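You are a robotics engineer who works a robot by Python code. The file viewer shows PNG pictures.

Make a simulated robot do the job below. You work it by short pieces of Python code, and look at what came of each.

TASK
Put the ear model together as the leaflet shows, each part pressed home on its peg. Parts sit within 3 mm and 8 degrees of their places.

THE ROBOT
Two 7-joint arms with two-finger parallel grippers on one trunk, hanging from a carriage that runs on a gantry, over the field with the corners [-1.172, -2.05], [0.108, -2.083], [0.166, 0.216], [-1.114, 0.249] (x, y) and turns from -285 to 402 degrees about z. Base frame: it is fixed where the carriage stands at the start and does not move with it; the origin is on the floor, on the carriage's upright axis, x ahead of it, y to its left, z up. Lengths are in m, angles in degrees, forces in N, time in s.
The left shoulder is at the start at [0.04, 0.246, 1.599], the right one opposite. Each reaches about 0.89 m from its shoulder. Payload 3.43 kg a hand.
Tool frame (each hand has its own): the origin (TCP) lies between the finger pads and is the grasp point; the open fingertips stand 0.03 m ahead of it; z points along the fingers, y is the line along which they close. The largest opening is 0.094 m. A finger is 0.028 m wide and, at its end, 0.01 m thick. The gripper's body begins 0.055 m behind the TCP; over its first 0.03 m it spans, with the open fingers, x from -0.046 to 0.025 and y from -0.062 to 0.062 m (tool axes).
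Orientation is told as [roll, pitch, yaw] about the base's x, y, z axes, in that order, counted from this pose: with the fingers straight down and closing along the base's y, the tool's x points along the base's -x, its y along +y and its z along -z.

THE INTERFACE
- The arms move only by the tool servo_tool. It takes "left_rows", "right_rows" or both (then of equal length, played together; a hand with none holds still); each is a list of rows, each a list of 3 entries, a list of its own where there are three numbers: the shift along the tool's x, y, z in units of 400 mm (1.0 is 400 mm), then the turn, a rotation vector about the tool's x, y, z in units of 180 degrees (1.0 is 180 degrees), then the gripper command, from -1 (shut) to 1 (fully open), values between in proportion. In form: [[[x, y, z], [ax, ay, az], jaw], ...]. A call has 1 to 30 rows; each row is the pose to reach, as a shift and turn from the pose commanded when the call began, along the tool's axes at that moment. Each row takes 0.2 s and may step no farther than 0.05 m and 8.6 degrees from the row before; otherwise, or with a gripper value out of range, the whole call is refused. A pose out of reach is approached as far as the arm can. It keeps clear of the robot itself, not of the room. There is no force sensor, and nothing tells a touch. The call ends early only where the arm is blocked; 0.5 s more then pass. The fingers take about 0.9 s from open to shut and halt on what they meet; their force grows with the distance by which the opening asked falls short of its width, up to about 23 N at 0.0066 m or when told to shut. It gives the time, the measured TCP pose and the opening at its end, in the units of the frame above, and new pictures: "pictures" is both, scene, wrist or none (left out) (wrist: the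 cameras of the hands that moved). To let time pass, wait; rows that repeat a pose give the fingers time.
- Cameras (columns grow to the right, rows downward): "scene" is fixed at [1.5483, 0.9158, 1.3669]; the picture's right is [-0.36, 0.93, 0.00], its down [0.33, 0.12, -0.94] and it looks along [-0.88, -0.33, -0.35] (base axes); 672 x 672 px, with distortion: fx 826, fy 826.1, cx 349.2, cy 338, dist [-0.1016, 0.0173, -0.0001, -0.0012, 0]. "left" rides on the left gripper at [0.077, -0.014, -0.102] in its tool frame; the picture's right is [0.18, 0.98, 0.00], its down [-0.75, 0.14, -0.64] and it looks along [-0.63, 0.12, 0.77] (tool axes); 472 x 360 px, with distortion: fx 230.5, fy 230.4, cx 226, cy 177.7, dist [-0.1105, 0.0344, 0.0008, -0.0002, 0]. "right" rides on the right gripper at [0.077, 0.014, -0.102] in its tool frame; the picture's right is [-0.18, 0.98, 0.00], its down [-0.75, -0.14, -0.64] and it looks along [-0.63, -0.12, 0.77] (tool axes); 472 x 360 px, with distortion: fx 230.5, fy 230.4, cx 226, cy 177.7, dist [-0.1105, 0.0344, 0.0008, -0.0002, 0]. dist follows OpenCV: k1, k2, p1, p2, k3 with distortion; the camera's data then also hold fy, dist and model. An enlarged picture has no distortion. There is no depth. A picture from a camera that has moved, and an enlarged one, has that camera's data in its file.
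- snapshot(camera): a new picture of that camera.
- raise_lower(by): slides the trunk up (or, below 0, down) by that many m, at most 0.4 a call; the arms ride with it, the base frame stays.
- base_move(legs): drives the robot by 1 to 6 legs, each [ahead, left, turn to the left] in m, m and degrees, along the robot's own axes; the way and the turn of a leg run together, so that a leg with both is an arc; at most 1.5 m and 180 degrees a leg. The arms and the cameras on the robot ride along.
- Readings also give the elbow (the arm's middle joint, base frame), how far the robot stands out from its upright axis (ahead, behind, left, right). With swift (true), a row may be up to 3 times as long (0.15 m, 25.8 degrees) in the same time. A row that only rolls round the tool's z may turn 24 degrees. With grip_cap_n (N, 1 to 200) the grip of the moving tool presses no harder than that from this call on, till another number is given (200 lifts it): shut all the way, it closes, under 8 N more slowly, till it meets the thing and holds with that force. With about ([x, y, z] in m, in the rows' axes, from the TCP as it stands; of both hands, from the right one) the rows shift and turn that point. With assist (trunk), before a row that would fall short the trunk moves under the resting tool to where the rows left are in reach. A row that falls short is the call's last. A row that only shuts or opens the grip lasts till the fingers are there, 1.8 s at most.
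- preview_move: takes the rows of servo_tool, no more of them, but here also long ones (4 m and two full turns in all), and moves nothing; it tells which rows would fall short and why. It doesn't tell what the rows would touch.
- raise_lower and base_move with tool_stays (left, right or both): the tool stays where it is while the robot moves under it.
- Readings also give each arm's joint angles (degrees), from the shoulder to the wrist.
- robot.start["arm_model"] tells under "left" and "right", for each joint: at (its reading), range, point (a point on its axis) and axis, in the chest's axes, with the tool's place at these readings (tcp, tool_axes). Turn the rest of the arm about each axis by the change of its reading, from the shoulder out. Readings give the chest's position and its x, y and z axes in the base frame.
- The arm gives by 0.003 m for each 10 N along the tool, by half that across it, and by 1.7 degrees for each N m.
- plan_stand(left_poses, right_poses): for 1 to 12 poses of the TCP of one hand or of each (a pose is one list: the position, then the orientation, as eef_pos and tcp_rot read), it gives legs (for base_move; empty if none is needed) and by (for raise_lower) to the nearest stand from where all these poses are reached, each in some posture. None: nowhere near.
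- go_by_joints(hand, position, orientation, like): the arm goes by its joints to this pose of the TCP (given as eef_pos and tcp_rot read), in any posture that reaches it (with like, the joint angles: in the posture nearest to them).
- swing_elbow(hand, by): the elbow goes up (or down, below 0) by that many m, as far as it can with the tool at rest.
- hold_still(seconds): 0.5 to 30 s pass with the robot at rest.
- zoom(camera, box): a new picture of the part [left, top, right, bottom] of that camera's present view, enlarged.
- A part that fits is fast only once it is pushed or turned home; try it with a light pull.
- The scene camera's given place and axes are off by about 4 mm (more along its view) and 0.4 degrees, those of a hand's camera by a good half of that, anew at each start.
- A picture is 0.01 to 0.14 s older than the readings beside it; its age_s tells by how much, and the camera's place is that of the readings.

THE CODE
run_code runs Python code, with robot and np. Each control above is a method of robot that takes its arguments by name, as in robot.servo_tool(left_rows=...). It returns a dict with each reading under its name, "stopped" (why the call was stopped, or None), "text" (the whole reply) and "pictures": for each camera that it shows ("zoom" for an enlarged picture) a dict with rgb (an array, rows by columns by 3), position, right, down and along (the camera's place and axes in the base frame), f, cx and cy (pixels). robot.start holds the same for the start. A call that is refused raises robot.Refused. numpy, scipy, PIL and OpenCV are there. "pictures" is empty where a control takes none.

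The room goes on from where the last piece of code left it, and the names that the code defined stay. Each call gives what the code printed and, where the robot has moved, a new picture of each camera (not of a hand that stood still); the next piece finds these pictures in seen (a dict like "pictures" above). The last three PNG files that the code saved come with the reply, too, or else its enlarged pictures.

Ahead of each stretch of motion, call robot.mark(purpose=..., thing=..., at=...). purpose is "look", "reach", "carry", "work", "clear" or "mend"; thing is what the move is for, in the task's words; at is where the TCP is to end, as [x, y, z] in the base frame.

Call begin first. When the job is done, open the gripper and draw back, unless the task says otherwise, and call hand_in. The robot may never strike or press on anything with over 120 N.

Request:
begin()

```text
The code runs in /workdir/runs/start0.
time: 0.0
left_eef_pos: [0.1659, 0.629, 1.1285]
left_tcp_rot: [0.0, 0.0, 0.0]
left_gripper_width: 0.0943
left_joint angles: [-1.4, 2.7, 68.1, 102.0, 9.5, -104.2, -77.4]
left_elbow: [0.0448, 0.2898, 1.2623]
right_eef_pos: [0.3851, 0.0714, 1.0475]
right_tcp_rot: [0.1, 0.0, 0.0]
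right_gripper_width: 0.094
right_joint angles: [10.4, -8.8, -40.6, 75.2, -8.6, -88.7, 50.0]
right_elbow: [0.1238, -0.1766, 1.2768]
trunk travel left (down, up): [-0.752, 0.029]
robot x, y, heading: [-0.001, 0.0017, -0.1]
stands out: [0.44, 0.094, 0.689, 0.312]
chest position: [-0.0001, 0.0004, 1.6001]
chest axes: [[1.0, 0.0, 0.0], [0.0, 1.0, 0.0], [0.0, 0.0, 1.0]]
at 0 s; pictures: scene, right, left
```

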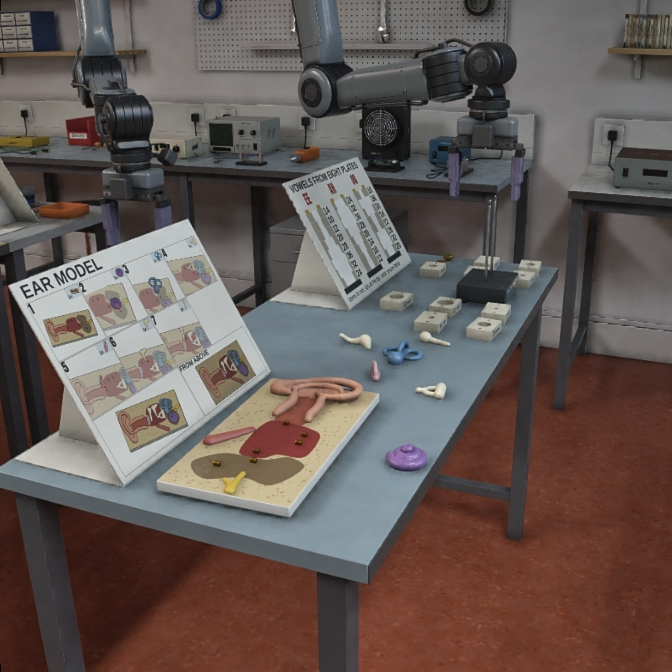

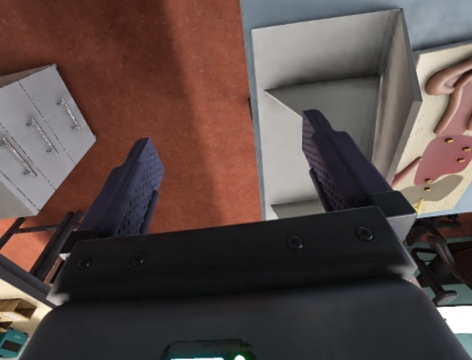

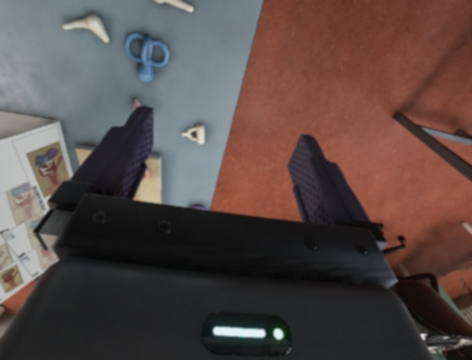

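```python
from PIL import Image
import cv2
print(robot.start.keys())
for k,v in robot.start.items():
    if k not in('pictures',): print(k, v)
def save(p,name):
    Image.fromarray(p['rgb']).save(name)
z=robot.zoom(camera='scene',box=[0,210,280,490])
print(z.keys(), z['pictures'].keys())
p=z['pictures']['zoom']; print({k:v for k,v in p.items() if k!='rgb'}, p['rgb'].shape)
save(p,'leaf.png')
z=robot.zoom(camera='scene',box=[150,320,470,530]); save(z['pictures']['zoom'],'parts.png')
```

```text
dict_keys(['stopped', 'text', 'time', 'left_eef_pos', 'left_tcp_rot', 'left_gripper_width', 'left_joint angles', 'left_elbow', 'right_eef_pos', 'right_tcp_rot', 'right_gripper_width', 'right_joint angles', 'right_elbow', 'trunk travel left (down, up)', 'robot x, y, heading', 'stands out', 'chest position', 'chest axes', 'pictures', 'arm_model'])
stopped None
text time: 0.0
left_eef_pos: [0.1659, 0.629, 1.1285]
left_tcp_rot: [0.0, 0.0, 0.0]
left_gripper_width: 0.0943
left_joint angles: [-1.4, 2.7, 68.1, 102.0, 9.5, -104.2, -77.4]
left_elbow: [0.0448, 0.2898, 1.2623]
right_eef_pos: [0.3851, 0.0714, 1.0475]
right_tcp_rot: [0.1, 0.0, 0.0]
right_gripper_width: 0.094
right_joint angles: [10.4, -8.8, -40.6, 75.2, -8.6, -88.7, 50.0]
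right_elbow: [0.1238, -0.1766, 1.2768]
trunk travel left (down, up): [-0.752, 0.029]
robot x, y, heading: [-0.001, 0.0017, -0.1]
stands out: [0.44, 0.094, 0.689, 0.312]
chest position: [-0.0001, 0.0004, 1.6001]
chest axes: [[1.0, 0.0, 0.0], [0.0, 1.0, 0.0], [0.0, 0.0, 1.0]]
time 0.0
left_eef_pos [0.1659, 0.629, 1.1285]
left_tcp_rot [0.0, 0.0, 0.0]
left_gripper_width 0.0943
left_joint angles [-1.4, 2.7, 68.1, 102.0, 9.5, -104.2, -77.4]
left_elbow [0.0448, 0.2898, 1.2623]
right_eef_pos [0.3851, 0.0714, 1.0475]
right_tcp_rot [0.1, 0.0, 0.0]
right_gripper_width 0.094
right_joint angles [10.4, -8.8, -40.6, 75.2, -8.6, -88.7, 50.0]
right_elbow [0.1238, -0.1766, 1.2768]
trunk travel left (down, up) [-0.752, 0.029]
robot x, y, heading [-0.001, 0.0017, -0.1]
stands out [0.44, 0.094, 0.689, 0.312]
chest position [-0.0001, 0.0004, 1.6001]
chest axes [[1.0, 0.0, 0.0], [0.0, 1.0, 0.0], [0.0, 0.0, 1.0]]
arm_model {'left': {'at': [-1.41, 2.75, 68.13, 101.98, 9.55, -104.19, -77.4], 'range': [[-66.0, 170.0], [-23.0, 147.0], [-147.0, 147.0], [2.0, 144.0], [-84.0, 84.0], [-115.0, 115.0], [-172.0, 172.0]], 'point': [[0.04, 0.1732, 0.0], [0.04, 0.2462, 0.0], [0.0375, 0.251, -0.1015], [0.0434, 0.2914, -0.3372], [0.1499, 0.5527, -0.2991], [0.1664, 0.6267, -0.2799], [0.1664, 0.6267, -0.3349]], 'axis': [[0.0, -1.0, 0.0], [0.9997, 0.0, -0.0246], [0.0245, -0.0479, 0.9986], [0.9273, -0.3721, -0.0406], [-0.0535, -0.2392, 0.9695], [0.9759, -0.2182, 0.0], [0.0, 0.0, 1.0]], 'slides': [False, False, False, False, False, False, False], 'tcp': [0.1664, 0.6267, -0.4699], 'tool_axes': [[-1.0, 0.0, 0.0], [0.0, 1.0, 0.0], [0.0, 0.0, -1.0]]}, 'right': {'at': [10.4, -8.76, -40.64, 75.19, -8.58, -88.74, 49.98], 'range': [[-66.0, 170.0], [-23.0, 147.0], [-147.0, 147.0], [2.0, 144.0], [-84.0, 84.0], [-115.0, 115.0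], [-172.0, 172.0]], 'point': [[0.04, -0.1732, 0.0], [0.04, -0.2462, 0.0], [0.0581, -0.2307, -0.0988], [0.1232, -0.1745, -0.322], [0.335, 0.0121, -0.3594], [0.3853, 0.072, -0.3611], [0.3853, 0.072, -0.4161]], 'axis': [[0.0, -1.0, 0.0], [-0.9836, 0.0, -0.1805], [0.1784, 0.1522, -0.9721], [0.6615, -0.75, 0.0039], [-0.0137, -0.0173, -0.9998], [0.7659, -0.6429, 0.0007], [0.0005, -0.0004, -1.0]], 'slides': [False, False, False, False, False, False, False], 'tcp': [0.3854, 0.0719, -0.5511], 'tool_axes': [[-1.0, -0.0001, -0.0005], [-0.0001, 1.0, -0.0004], [0.0005, -0.0004, -1.0]]}}
dict_keys(['stopped', 'text', '2.34 times; it has an f, cx and cy of its own', 'pictures']) dict_keys(['zoom'])
{'position': array([1.5483, 0.9158, 1.3669]), 'right': array([-0.3551,  0.9348,  0.    ]), 'down': array([ 0.3286,  0.1248, -0.9362]), 'along': array([-0.8752, -0.3324, -0.3515]), 'f': 1933.6, 'cx': 834.0, 'cy': 306.9, 'age_s': 0.047} (672, 672, 3)
at 0 s; pictures: leaf.png, parts.png
```

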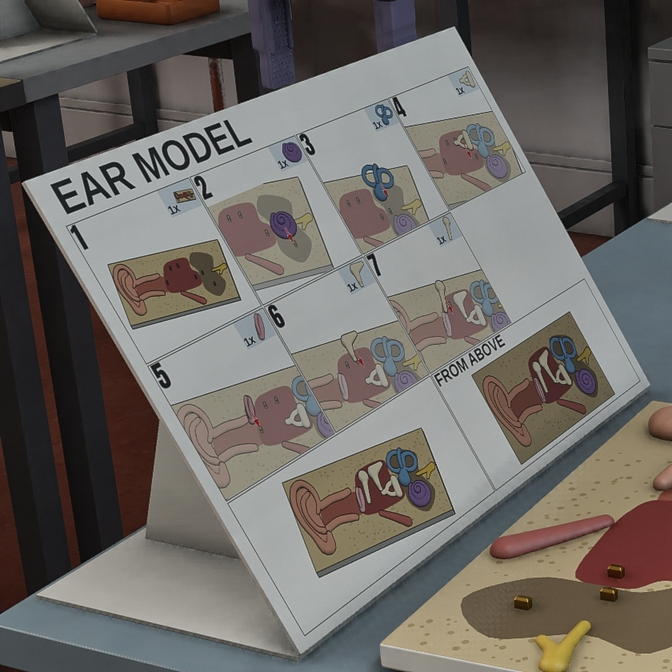

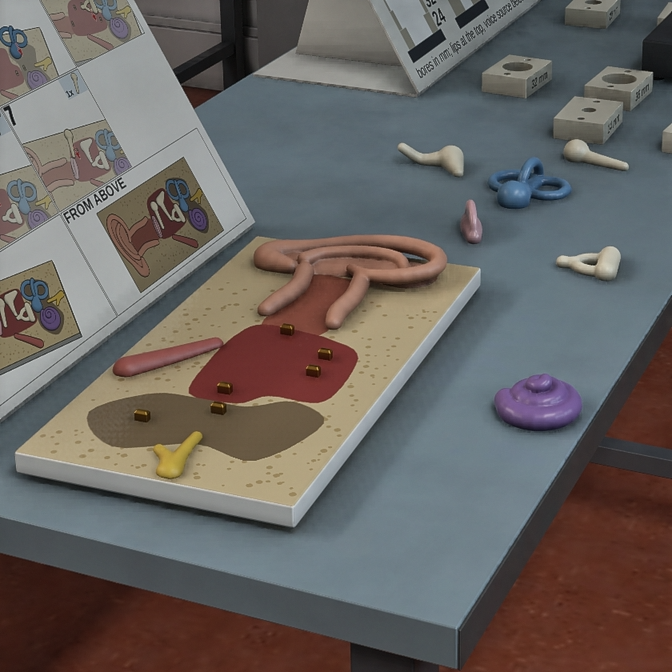

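```python
def zoom(cam,box):
    return robot.zoom(camera=cam,box=[float(b) for b in box])['pictures']['zoom']
def proj(p,X):
    X=np.asarray(X,float); d=X-p['position']
    x=d@p['right']; y=d@p['down']; z=d@p['along']
    u=x/z; v=y/z
    if 'dist' in p:
        k1,k2,p1,p2,k3=p['dist']; r2=u*u+v*v; s=1+k1*r2+k2*r2*r2+k3*r2**3
        u,v=u*s+2*p1*u*v+p2*(r2+2*u*u), v*s+p1*(r2+2*v*v)+2*p2*u*v
    return np.stack([p['f']*u+p['cx'],p.get('fy',p['f'])*v+p['cy']],-1)
def ray(p,uv):
    uv=np.asarray(uv,float)
    if 'dist' in p:
        K=np.array([[p['f'],0,p['cx']],[0,p.get('fy',p['f']),p['cy']],[0,0,1]])
        n=cv2.undistortPointsIter(uv.reshape(-1,1,2),K,np.array(p['dist'],float),None,None,(3,50,1e-9)).reshape(uv.shape)
    else:
        n=(uv-[p['cx'],p['cy']])/p['f']
    d=n[...,0:1]*p['right']+n[...,1:2]*p['down']+p['along']
    return d/np.linalg.norm(d,axis=-1,keepdims=True)
def hit(p,uv,z):
    d=ray(p,uv); t=(z-p['position'][2])/d[...,2]
    return p['position']+d*t[...,None]
S0=robot.start['pictures']['scene']; L0=robot.start['pictures']['left']; R0=robot.start['pictures']['right']
print({k:v for k,v in S0.items() if k!='rgb'})
print({k:v for k,v in L0.items() if k!='rgb'})
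print({k:v for k,v in R0.items() if k!='rgb'})
tiles=[]
for y in range(210,500,96):
    for x in range(0,280,90):
        tiles.append(zoom('scene',[x,y,x+112,y+112]))
print(len(tiles), tiles[0]['rgb'].shape, tiles[0]['f'])
def mosaic(tiles,P):
    # P: HxWx3 world pts
    out=np.zeros(P.shape[:2]+(3,),np.float32); W=np.zeros(P.shape[:2],np.float32)
    for t in tiles:
        uv=proj(t,P).astype(np.float32)
        h,w=t['rgb'].shape[:2]
        wt=np.clip(np.minimum(np.minimum(uv[...,0],w-1-uv[...,0]),np.minimum(uv[...,1],h-1-uv[...,1])),0,40)
        out+=cv2.remap(t['rgb'],uv[...,0],uv[...,1],cv2.INTER_CUBIC).astype(np.float32)*wt[...,None]; W+=wt
    return (out/np.maximum(W,1e-6)[...,None]).clip(0,255).astype(np.uint8)
# leaflet corners from first zoom
pz=zoom('scene',[0,210,280,490])
cs=np.array([[22,182],[454,28],[650,386],[303,655]],float)
r=ray(pz,cs)
# solve parallelogram depths
A=np.stack([r[0],-r[1],r[2],-r[3]],1); dd=np.linalg.svd(A)[2][-1]; dd/=dd[3]
C=r*dd[:,None]*1.3+pz['position']
print(C, np.linalg.norm(C[1]-C[0]),np.linalg.norm(C[3]-C[0]),(C[1]-C[0])@(C[3]-C[0]))
Wd=2400; Hd=int(Wd*np.linalg.norm(C[3]-C[0])/np.linalg.norm(C[1]-C[0]))
a,b=np.meshgrid(np.linspace(0,1,Wd),np.linspace(0,1,Hd))
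P=C[0]+a[...,None]*(C[1]-C[0])+b[...,None]*(C[3]-C[0])
LEAF=mosaic(tiles,P); print(LEAF.shape)
Image.fromarray(LEAF).resize((Wd//2,Hd//2),Image.LANCZOS).save('leaf_r.png')
```

```text
{'position': array([1.5483, 0.9158, 1.3669]), 'right': array([-0.3551,  0.9348,  0.    ]), 'down': array([ 0.3286,  0.1248, -0.9362]), 'along': array([-0.8752, -0.3324, -0.3515]), 'f': 826.0, 'cx': 349.2, 'cy': 338.0, 'fy': 826.1, 'dist': array([-1.016e-01,  1.730e-02, -1.000e-04, -1.200e-03,  0.000e+00]), 'model': 'radial', 'age_s': 0.047}
{'position': array([0.09  , 0.6122, 1.2307]), 'right': array([-1.845e-01,  9.828e-01,  8.000e-04]), 'down': array([0.7541, 0.141 , 0.6415]), 'along': array([ 0.6303,  0.1189, -0.7671]), 'f': 230.5, 'cx': 226.0, 'cy': 177.7, 'fy': 230.4, 'dist': array([-0.1105,  0.0344,  0.0008, -0.0002,  0.    ]), 'model': 'radial', 'age_s': 0.034}
{'position': array([0.3089, 0.086 , 1.1503]), 'right': array([0.1845, 0.9828, 0.001 ]), 'down': array([ 0.7532, -0.1421,  0.6422]), 'along': array([ 0.6314, -0.1177, -0.7664]), 'f': 230.5, 'cx': 226.0, 'cy': 177.7, 'fy': 230.4, 'dist': array([-0.1105,  0.0344,  0.0008, -0.0002,  0.    ]), 'model': 'radial', 'age_s': 0.036}
16 (672, 672, 3) 4744.6
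[[0.6646854  0.04907139 1.0227894 ]
 [0.18223346 0.0602378  1.02015982]
 [0.17837822 0.22708937 0.72195477]
 [0.66083016 0.21592295 0.72458434]] 0.48258831130349195 0.3417317061500541 0.004507254439743908
(1699, 2400, 3)
at 0 s; pictures: leaf_r.png
```

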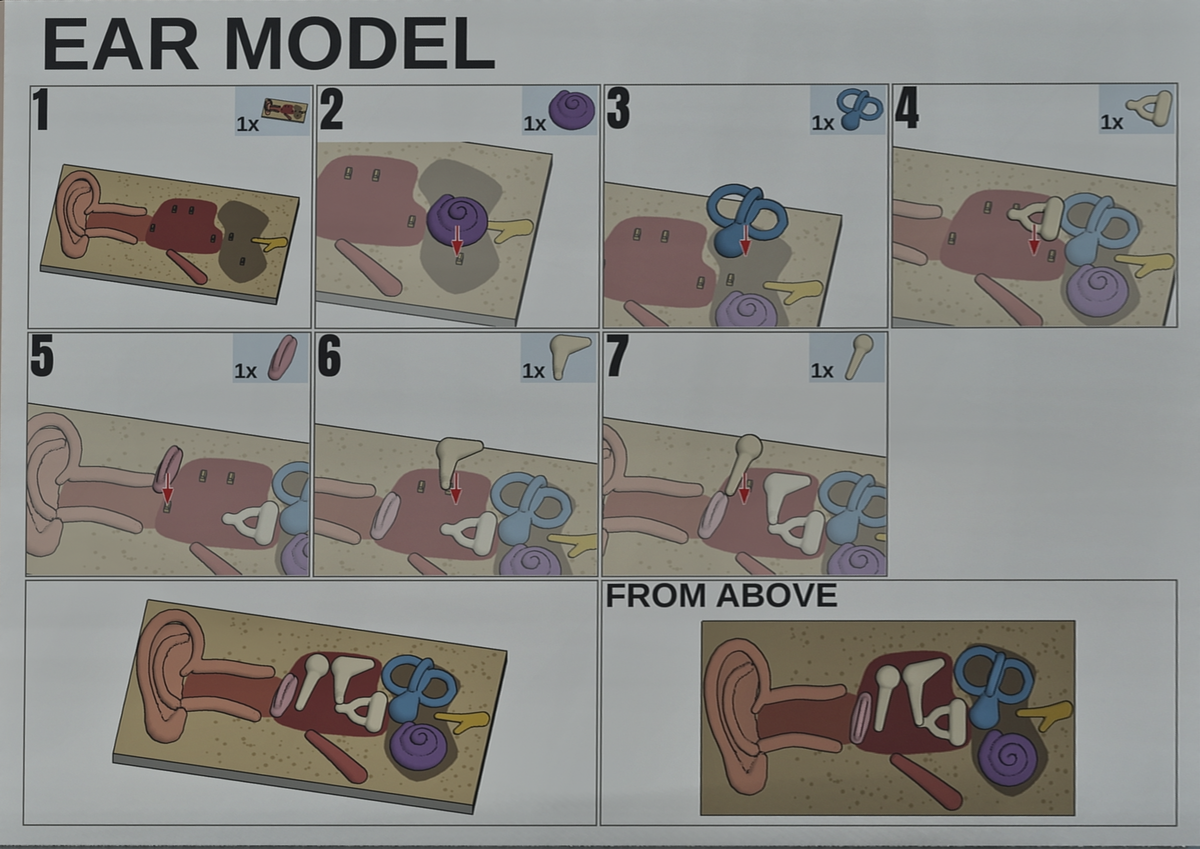

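```python
def crop(im,box,s,name):
    c=Image.fromarray(im).crop(box); c=c.resize((int(c.width*s),int(c.height*s)),Image.LANCZOS); c.save(name)
crop(LEAF,(1380,1220,2180,1650),1.75,'a.png')
crop(LEAF,(620,160,2380,670),0.95,'b.png')
crop(LEAF,(40,660,1800,1170),0.95,'c.png')
```

```text
at 0 s; pictures: a.png, b.png, c.png
```

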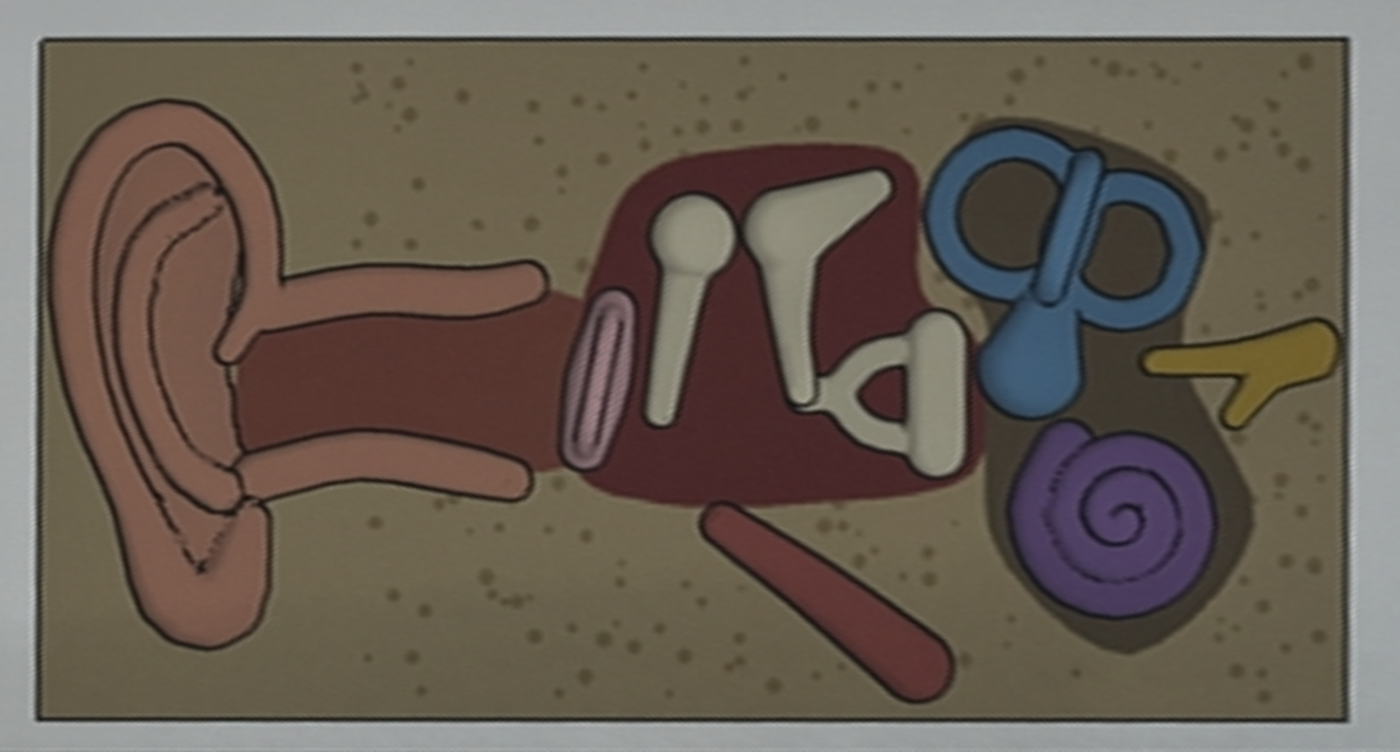

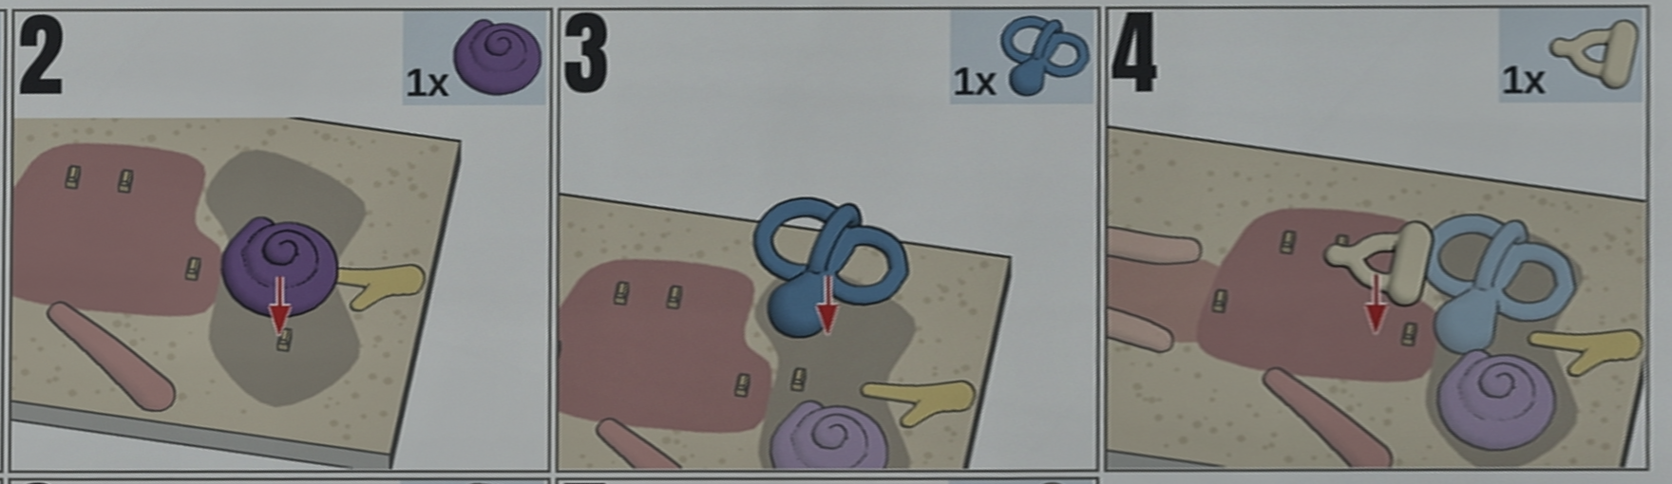

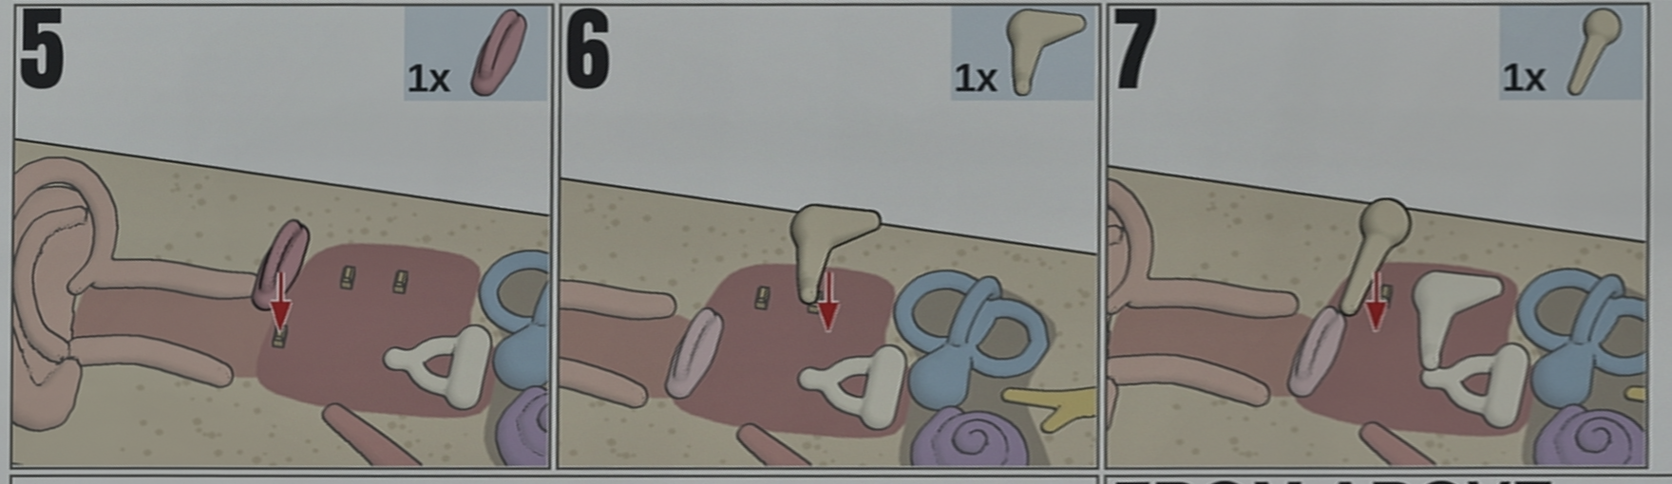

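```python
Z={}
Z['pegs']=zoom('scene',[205,395,317,507]); 
Z['parts']=zoom('scene',[335,310,455,430]);
Z['coch']=zoom('scene',[370,420,445,495]);
for k in Z:
    Image.fromarray(Z[k]['rgb']).resize((1344,1344),Image.LANCZOS).save(k+'.png')
```

```text
at 0 s; pictures: pegs.png, parts.png, coch.png
```

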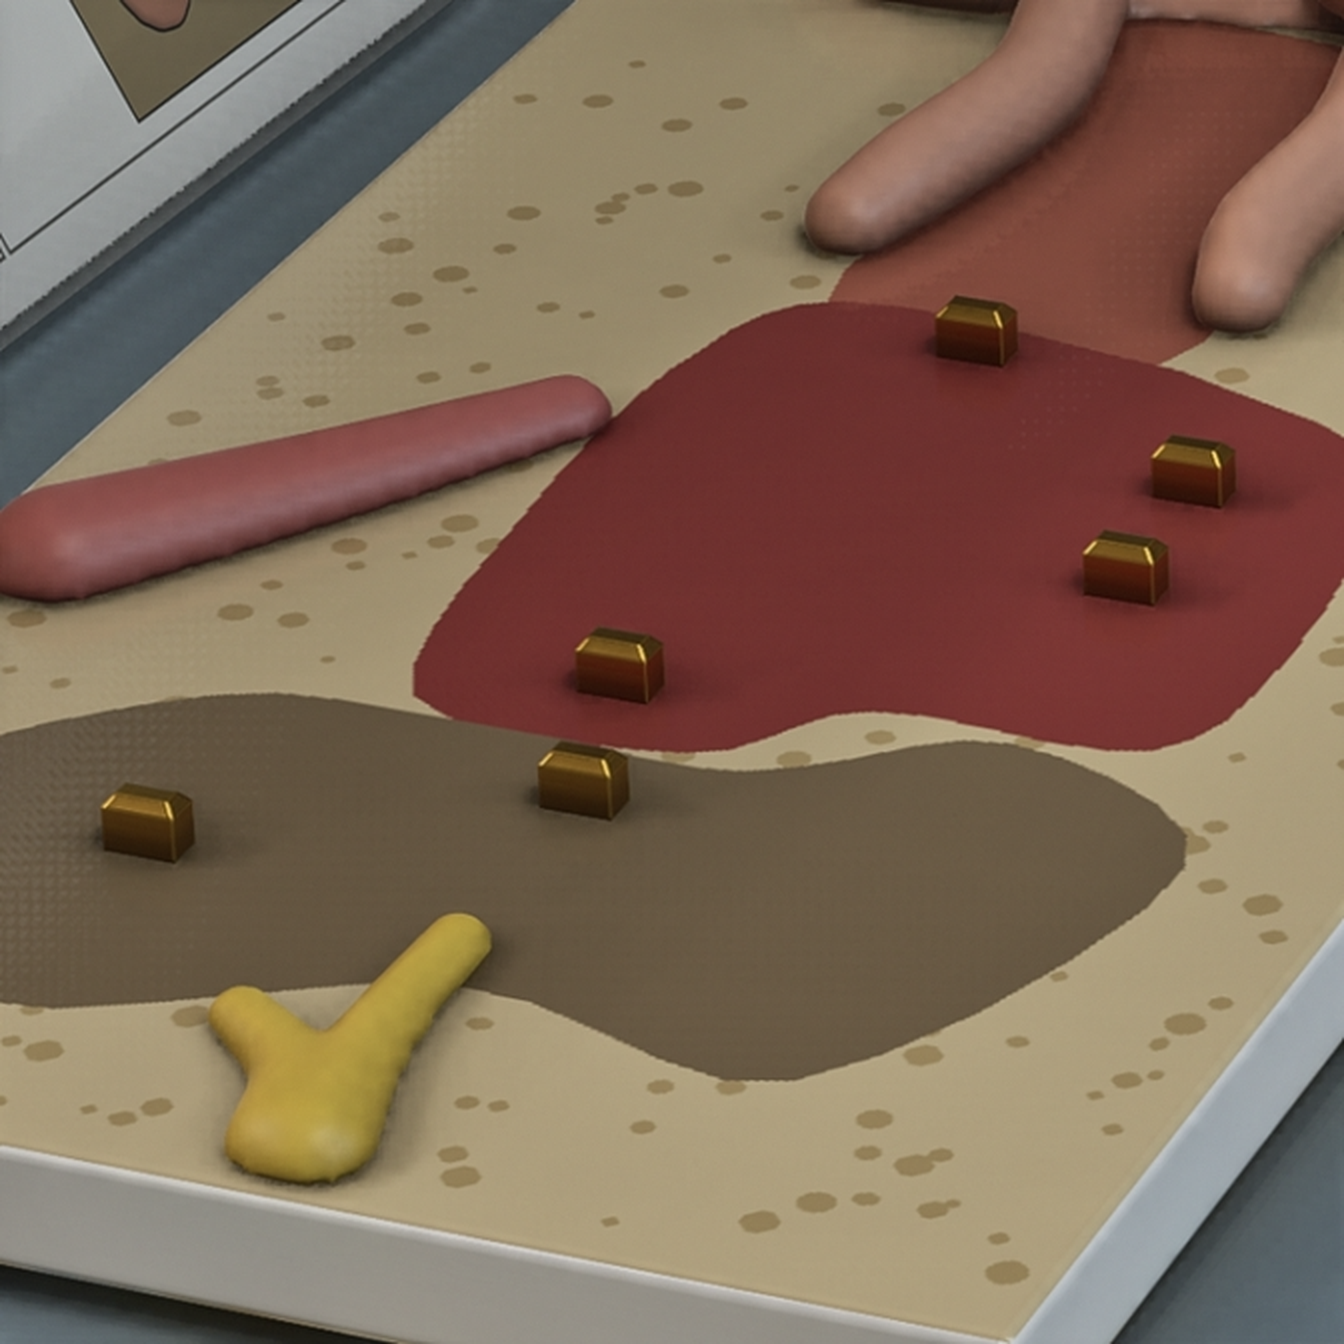

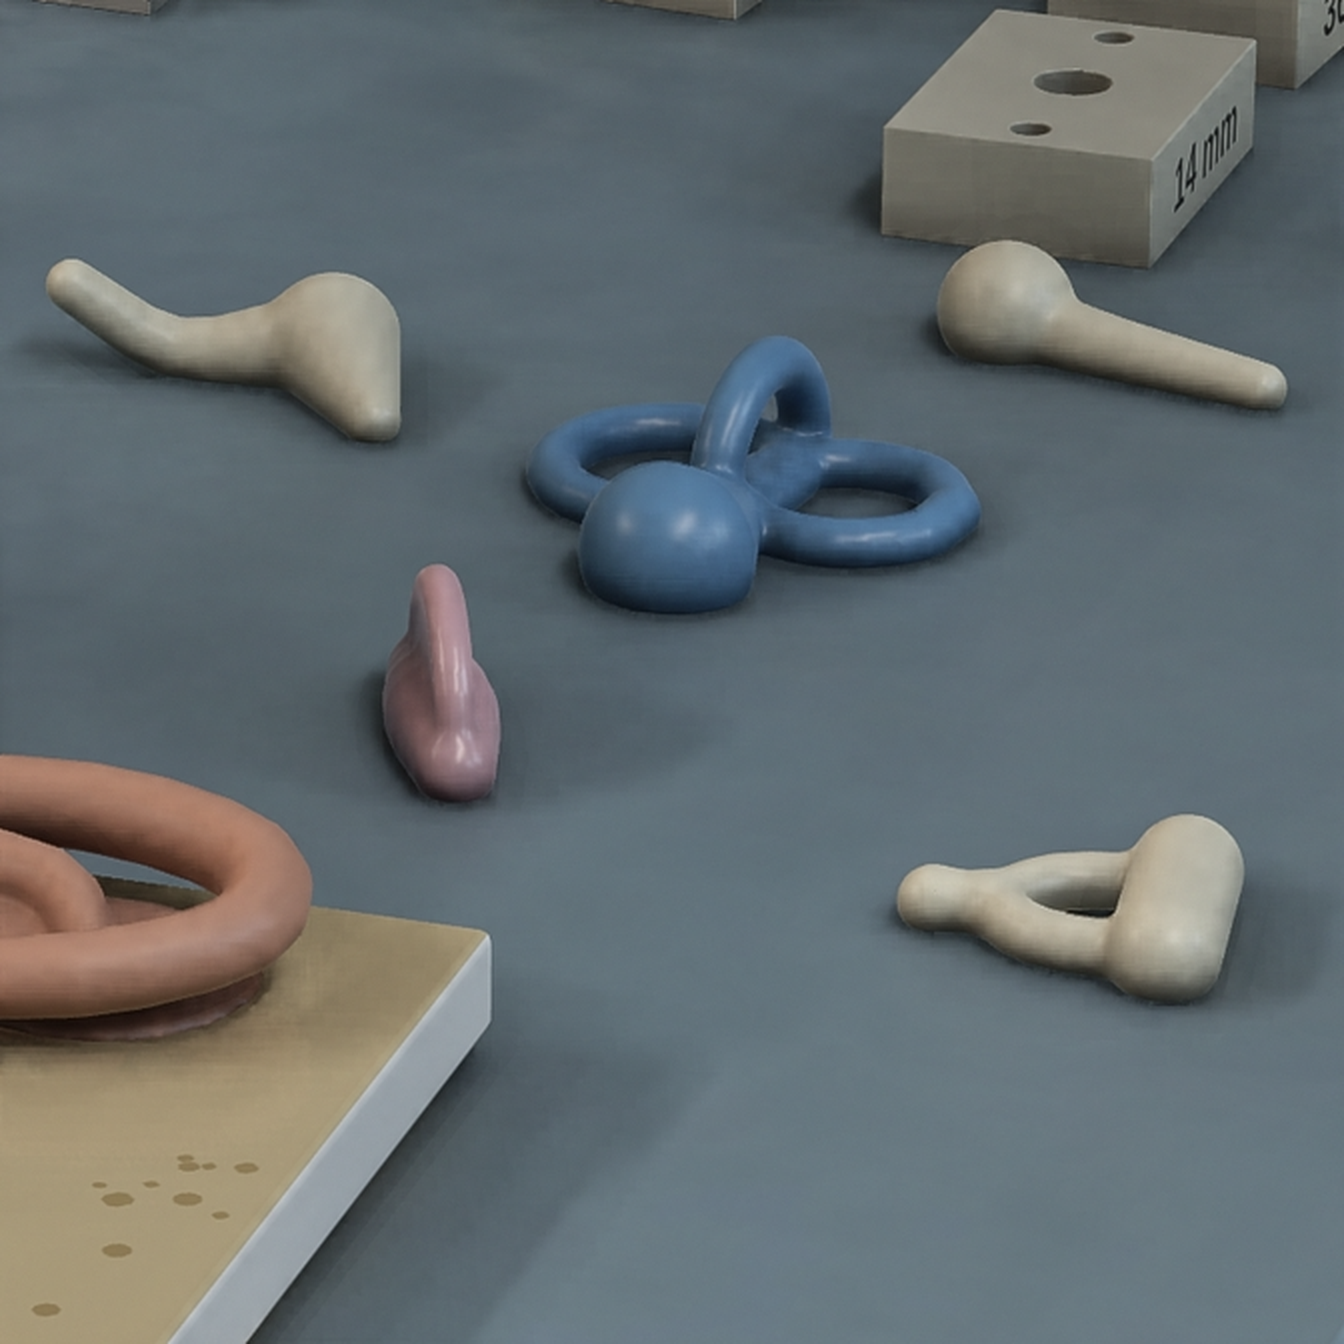

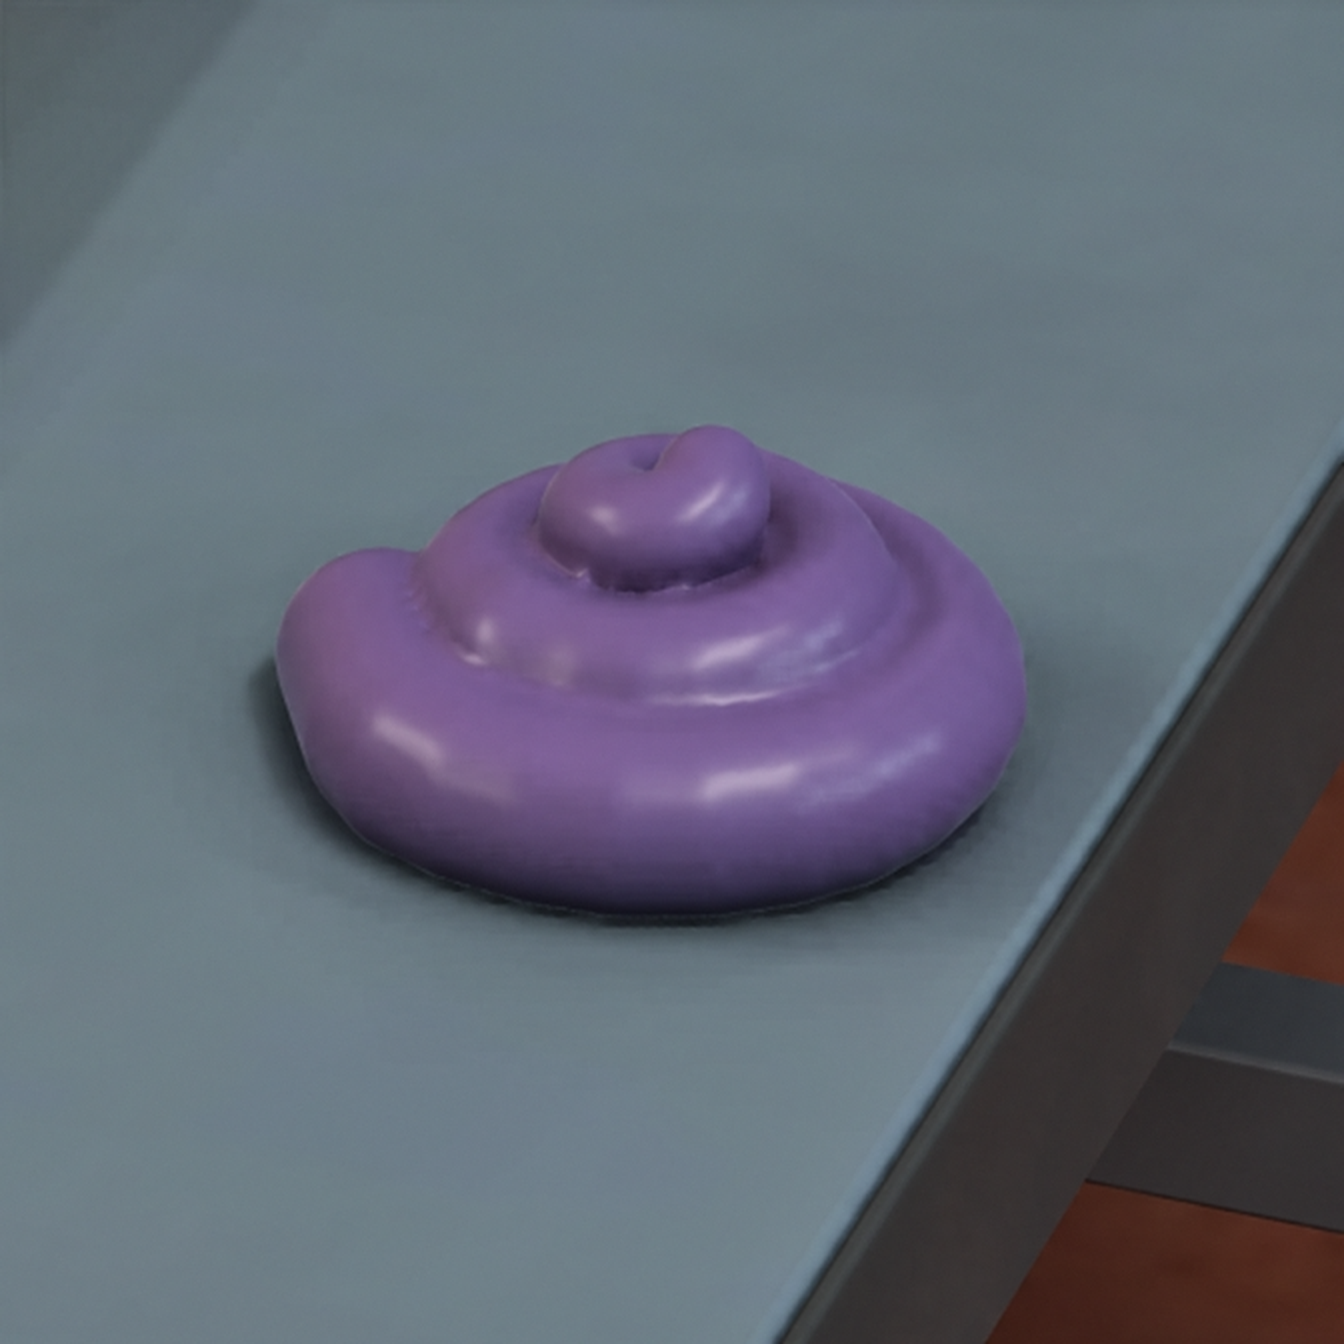

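```python
Z['L1']=zoom('left',[50,0,230,180]); Z['R1']=zoom('right',[360,40,472,230]); Z['L2']=zoom('left',[110,110,230,230])
for k in ['L1','R1','L2']:
    im=Image.fromarray(Z[k]['rgb']); print(im.size, Z[k]['f']); im.resize((im.width*2,im.height*2),Image.LANCZOS).save(k+'.png')
```

```text
(472, 357) 416.6
(472, 357) 394.6
(472, 357) 662.4
at 0 s; pictures: L1.png, R1.png, L2.png
```

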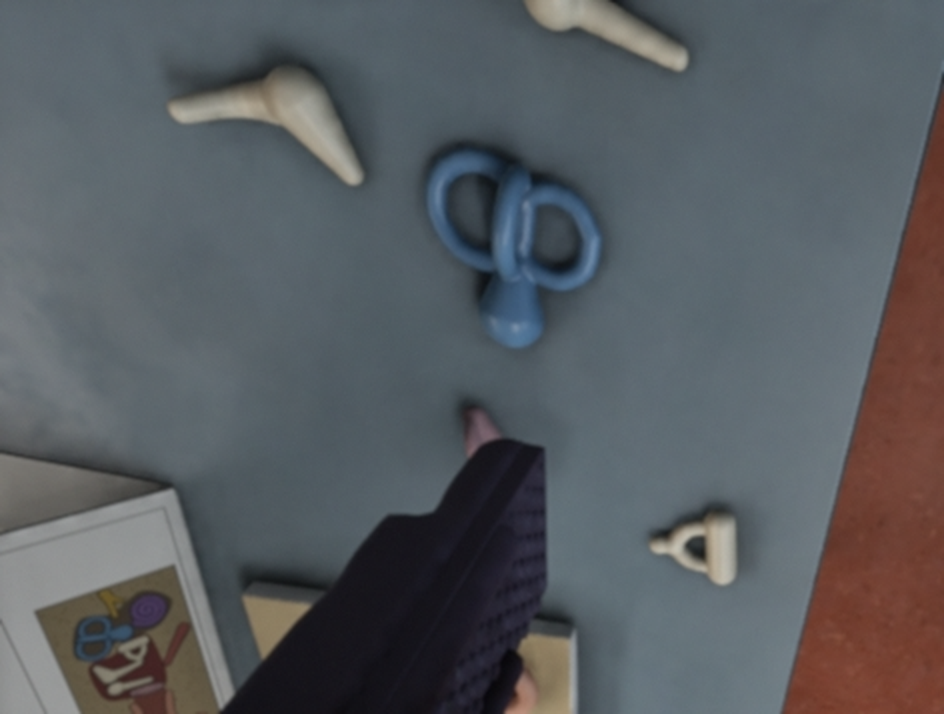

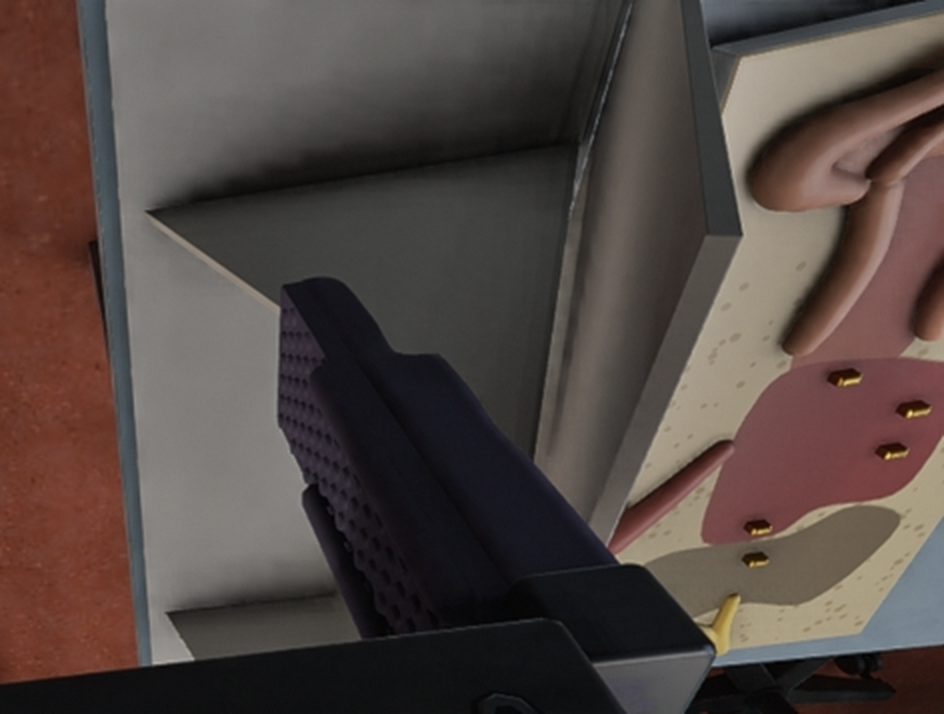

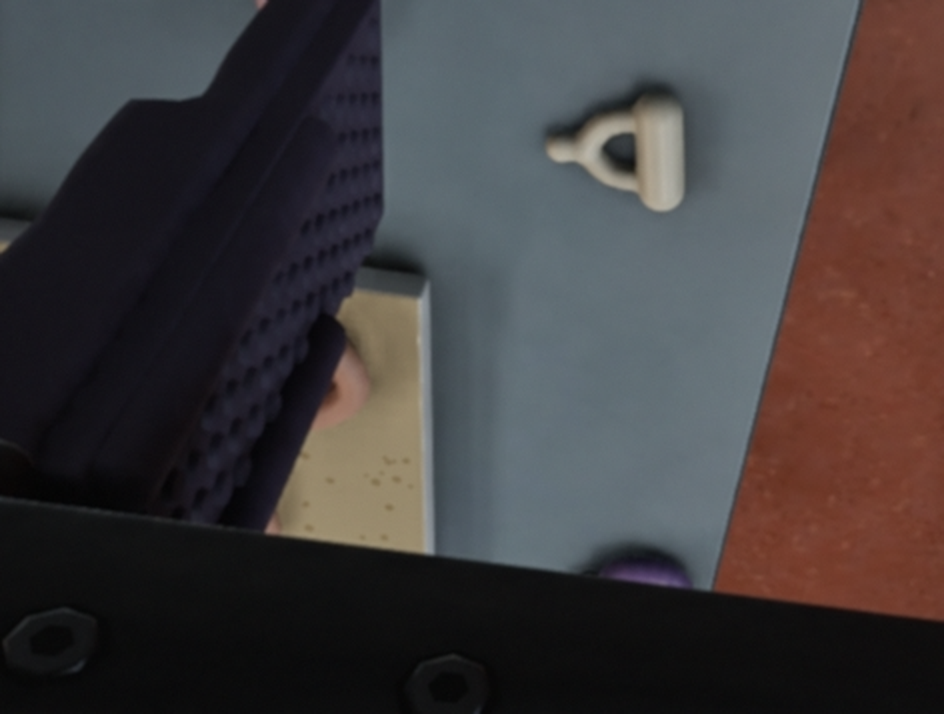

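```python
def tri(obs):
    A=np.zeros((3,3)); b=np.zeros(3); rs=[]
    for p,uv in obs:
        d=ray(p,uv); M=np.eye(3)-np.outer(d,d); A+=M; b+=M@p['position']; rs.append((M,p['position']))
    X=np.linalg.solve(A,b)
    return X,[round(float(np.linalg.norm(M@(X-o))*1000),2) for M,o in rs]
np.set_printoptions(precision=4,suppress=True,linewidth=160)
h=lambda *a: (np.array(a,float)+0.5)/2-0.5
# pegs
sp={'drum':(977,330),'mal':(1194,471),'inc':(1126,568),'sta':(620,665),'can':(584,781),'coc':(148,822)}
rp={'drum':(845,378),'mal':(914,409),'inc':(892,452),'sta':(759,527),'can':(755,559)}
for k in rp: print(k,tri([(Z['pegs'],h(*sp[k])),(Z['R1'],h(*rp[k]))]))
print('board corner',tri([(Z['parts'],h(487,934)),(Z['L2'],h(424,297))]))
print('board corner bottom',tri([(Z['parts'],h(490,1020)),(Z['L2'],h(428,277))]))
print('stapes head',tri([(Z['parts'],h(930,897)),(Z['L2'],h(560,148))]))
print('mal tip',tri([(Z['parts'],h(1266,388)),(Z['L1'],h(677,58))]))
print('inc tip',tri([(Z['parts'],h(72,284)),(Z['L1'],h(180,112))]))
print('inc tip2',tri([(Z['parts'],h(376,420)),(Z['L1'],h(352,174))]))
print('can ball',tri([(Z['parts'],h(668,545)),(Z['L1'],h(513,318))]))
```

```text
drum (array([0.5643, 0.4398, 0.8237]), [3.6, 3.6])
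mal (array([0.5895, 0.4805, 0.8239]), [3.25, 3.25])
inc (array([0.6155, 0.483 , 0.8241]), [3.43, 3.43])
sta (array([0.6573, 0.4374, 0.824 ]), [3.71, 3.71])
can (array([0.683 , 0.4455, 0.8238]), [4.04, 4.04])
board corner (array([0.4015, 0.5272, 0.8188]), [3.58, 3.58])
board corner bottom (array([0.4014, 0.5268, 0.8055]), [4.56, 4.56])
stapes head (array([0.3365, 0.5733, 0.8046]), [4.81, 4.81])
mal tip (array([0.1138, 0.5666, 0.8045]), [5.51, 5.51])
inc tip (array([0.1675, 0.3716, 0.8178]), [4.33, 4.33])
inc tip2 (array([0.1796, 0.4309, 0.805 ]), [4.59, 4.59])
can ball (array([0.2256, 0.4974, 0.8086]), [4.25, 4.25])
at 0 s; pictures: none, as the robot has not moved
```

```python
import time,os; print(os.cpu_count())
btiles=[]
for y in range(360,520,90):
    for x in range(150,390,90):
        btiles.append(zoom('scene',[x,y,x+112,y+112]))
def grid(x0,x1,y0,y1,z,res):
    xs=np.arange(x0,x1,res); ys=np.arange(y1,y0,-res)
    X,Y=np.meshgrid(xs,ys); return np.stack([X,Y,np.full_like(X,z)],-1)
P=grid(0.37,0.81,0.30,0.59,0.82,0.0003)
TOP0=mosaic(btiles,P); Image.fromarray(TOP0).save('a.png'); print(TOP0.shape)
P=grid(-0.6,0.9,-0.05,0.75,0.80,0.001)
Image.fromarray(mosaic([S0],P)).save('b.png')
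```

```text
2
(967, 1467, 3)
at 0 s; pictures: a.png, b.png
```

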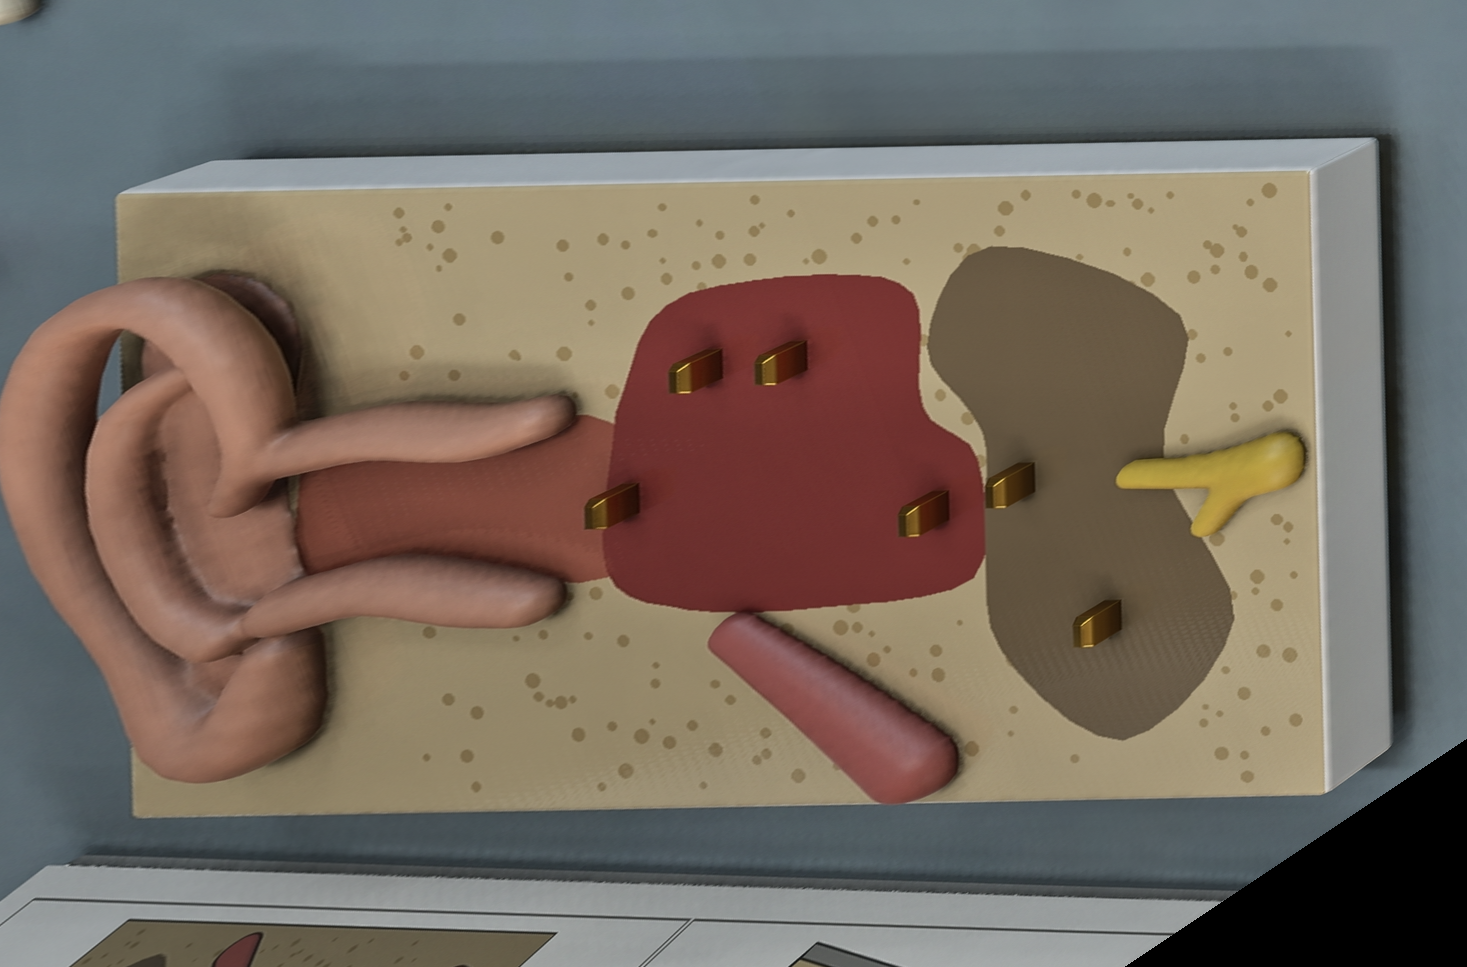

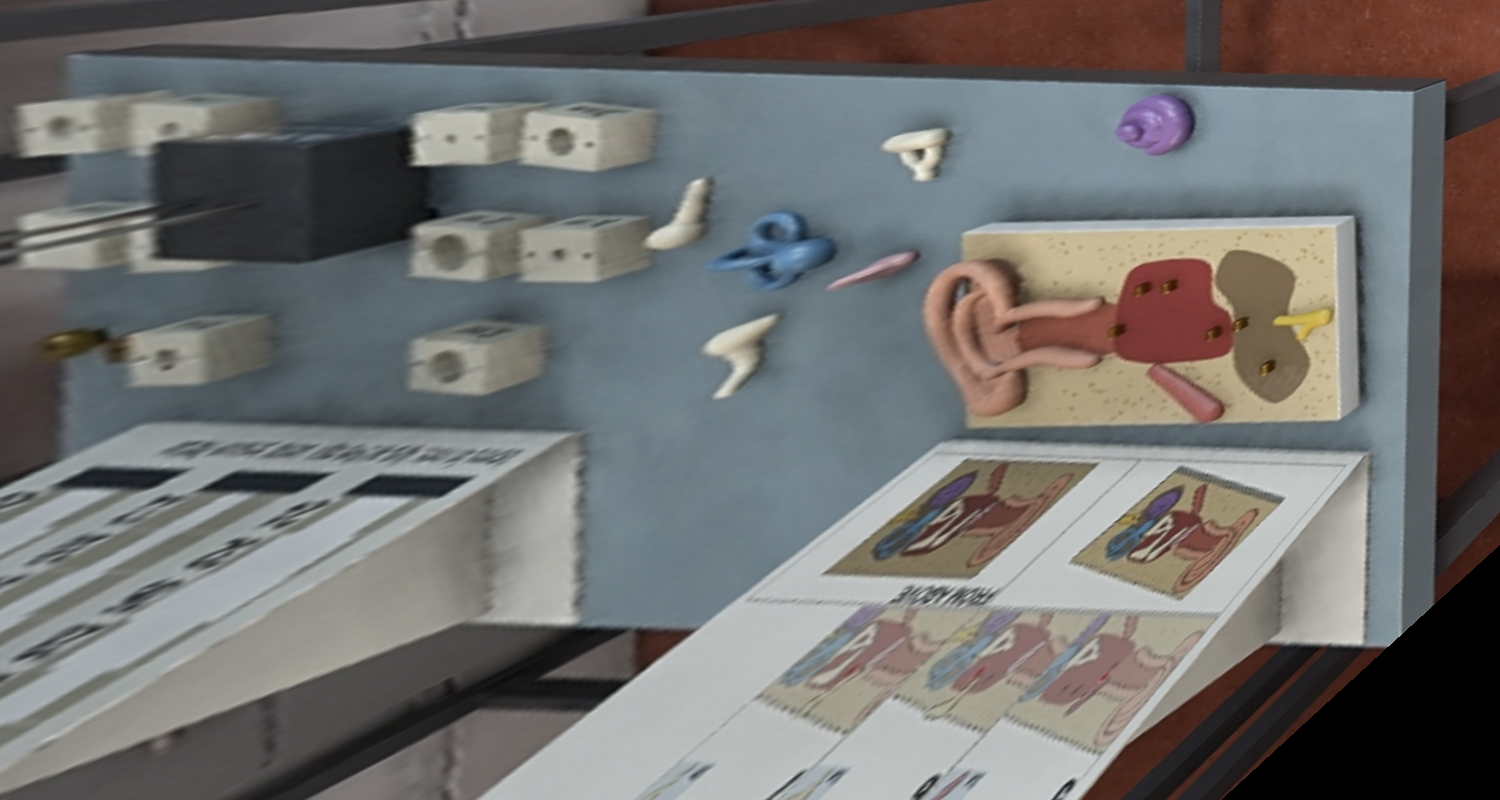

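```python
from scipy import ndimage as ndi, optimize as opt
from scipy.spatial.transform import Rotation as Rot
from scipy.spatial import cKDTree
def speckles(im,s1,s2,thr,mask=None):
    g=np.log(im.astype(np.float32).mean(2)+5)
    d=ndi.gaussian_filter(g,s2)-ndi.gaussian_filter(g,s1)
    mx=(d==ndi.maximum_filter(d,int(s1*3)|1))&(d>thr)
    if mask is not None: mx&=mask
    ys,xs=np.nonzero(mx); out=[]
    for y,x in zip(ys,xs):
        if y<2 or x<2 or y>=d.shape[0]-2 or x>=d.shape[1]-2: continue
        gx=(d[y,x+1]-d[y,x-1])/2; gy=(d[y+1,x]-d[y-1,x])/2
        H=np.array([[d[y,x+1]-2*d[y,x]+d[y,x-1],(d[y+1,x+1]-d[y+1,x-1]-d[y-1,x+1]+d[y-1,x-1])/4],[0,d[y+1,x]-2*d[y,x]+d[y-1,x]]]); H[1,0]=H[0,1]
        ev=np.linalg.eigvalsh(H)
        if ev[1]>=0 or ev[0]/ev[1]>2.2: continue
        o=-np.linalg.solve(H,[gx,gy]); out.append((x+o[0],y+o[1],d[y,x]))
    return np.array(out)
def beige(im,er):
    f=ndi.gaussian_filter(im.astype(np.float32),(1,1,0)); r,g,b=f[...,0],f[...,1],f[...,2]
    m=(g/r>0.8)&(g/r<1.0)&(b/r<0.82)&(b/r>0.45)
    return ndi.binary_erosion(m,iterations=er)
sT=speckles(TOP0,3.5,7,0.02,beige(TOP0,8)&(ndi.uniform_filter(TOP0[...,0].astype(float),25)>125))
FA=np.array(Image.fromarray(LEAF).crop((1380,1220,2180,1650)).resize((1400,752),Image.LANCZOS))
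sF=speckles(FA,3.5,7,0.012,beige(FA,10))
print(len(sT),len(sF))
cT=np.array([[117,194],[1310,171],[1325,794],[133,817]],np.float32); cF=np.array([[42,40],[1347,39],[1346,719],[39,719]],np.float32)
H=cv2.getPerspectiveTransform(cF,cT)
for it,th in enumerate([8,5,3,2]):
    q=cv2.perspectiveTransform(sF[None,:,:2],H)[0]; d,i=cKDTree(sT[:,:2]).query(q); ok=d<th
    H,_=cv2.findHomography(sF[ok,:2],sT[i[ok],:2],0); print(ok.sum(),np.sqrt((d[ok]**2).mean()))
HFT=H
Wp=cv2.warpPerspective(FA,H,(TOP0.shape[1],TOP0.shape[0]),flags=cv2.INTER_CUBIC)
ov=(0.5*np.clip(Wp*1.5,0,255)+0.5*TOP0).astype(np.uint8)
for x,y,_ in sT: cv2.circle(ov,(int(round(x)),int(round(y))),9,(0,255,0),1)
Image.fromarray(ov).save('a.png')
Image.fromarray(TOP0).crop((560,320,840,560)).resize((1400,1200),Image.LANCZOS).save('b.png')
```

```text
code8:21: RuntimeWarning: invalid value encountered in divide
  m=(g/r>0.8)&(g/r<1.0)&(b/r<0.82)&(b/r>0.45)
136 139
133 4.788214657945349
133 0.3783378071169196
133 0.3783378071169196
133 0.3783378071169196
at 0 s; pictures: a.png, b.png
```

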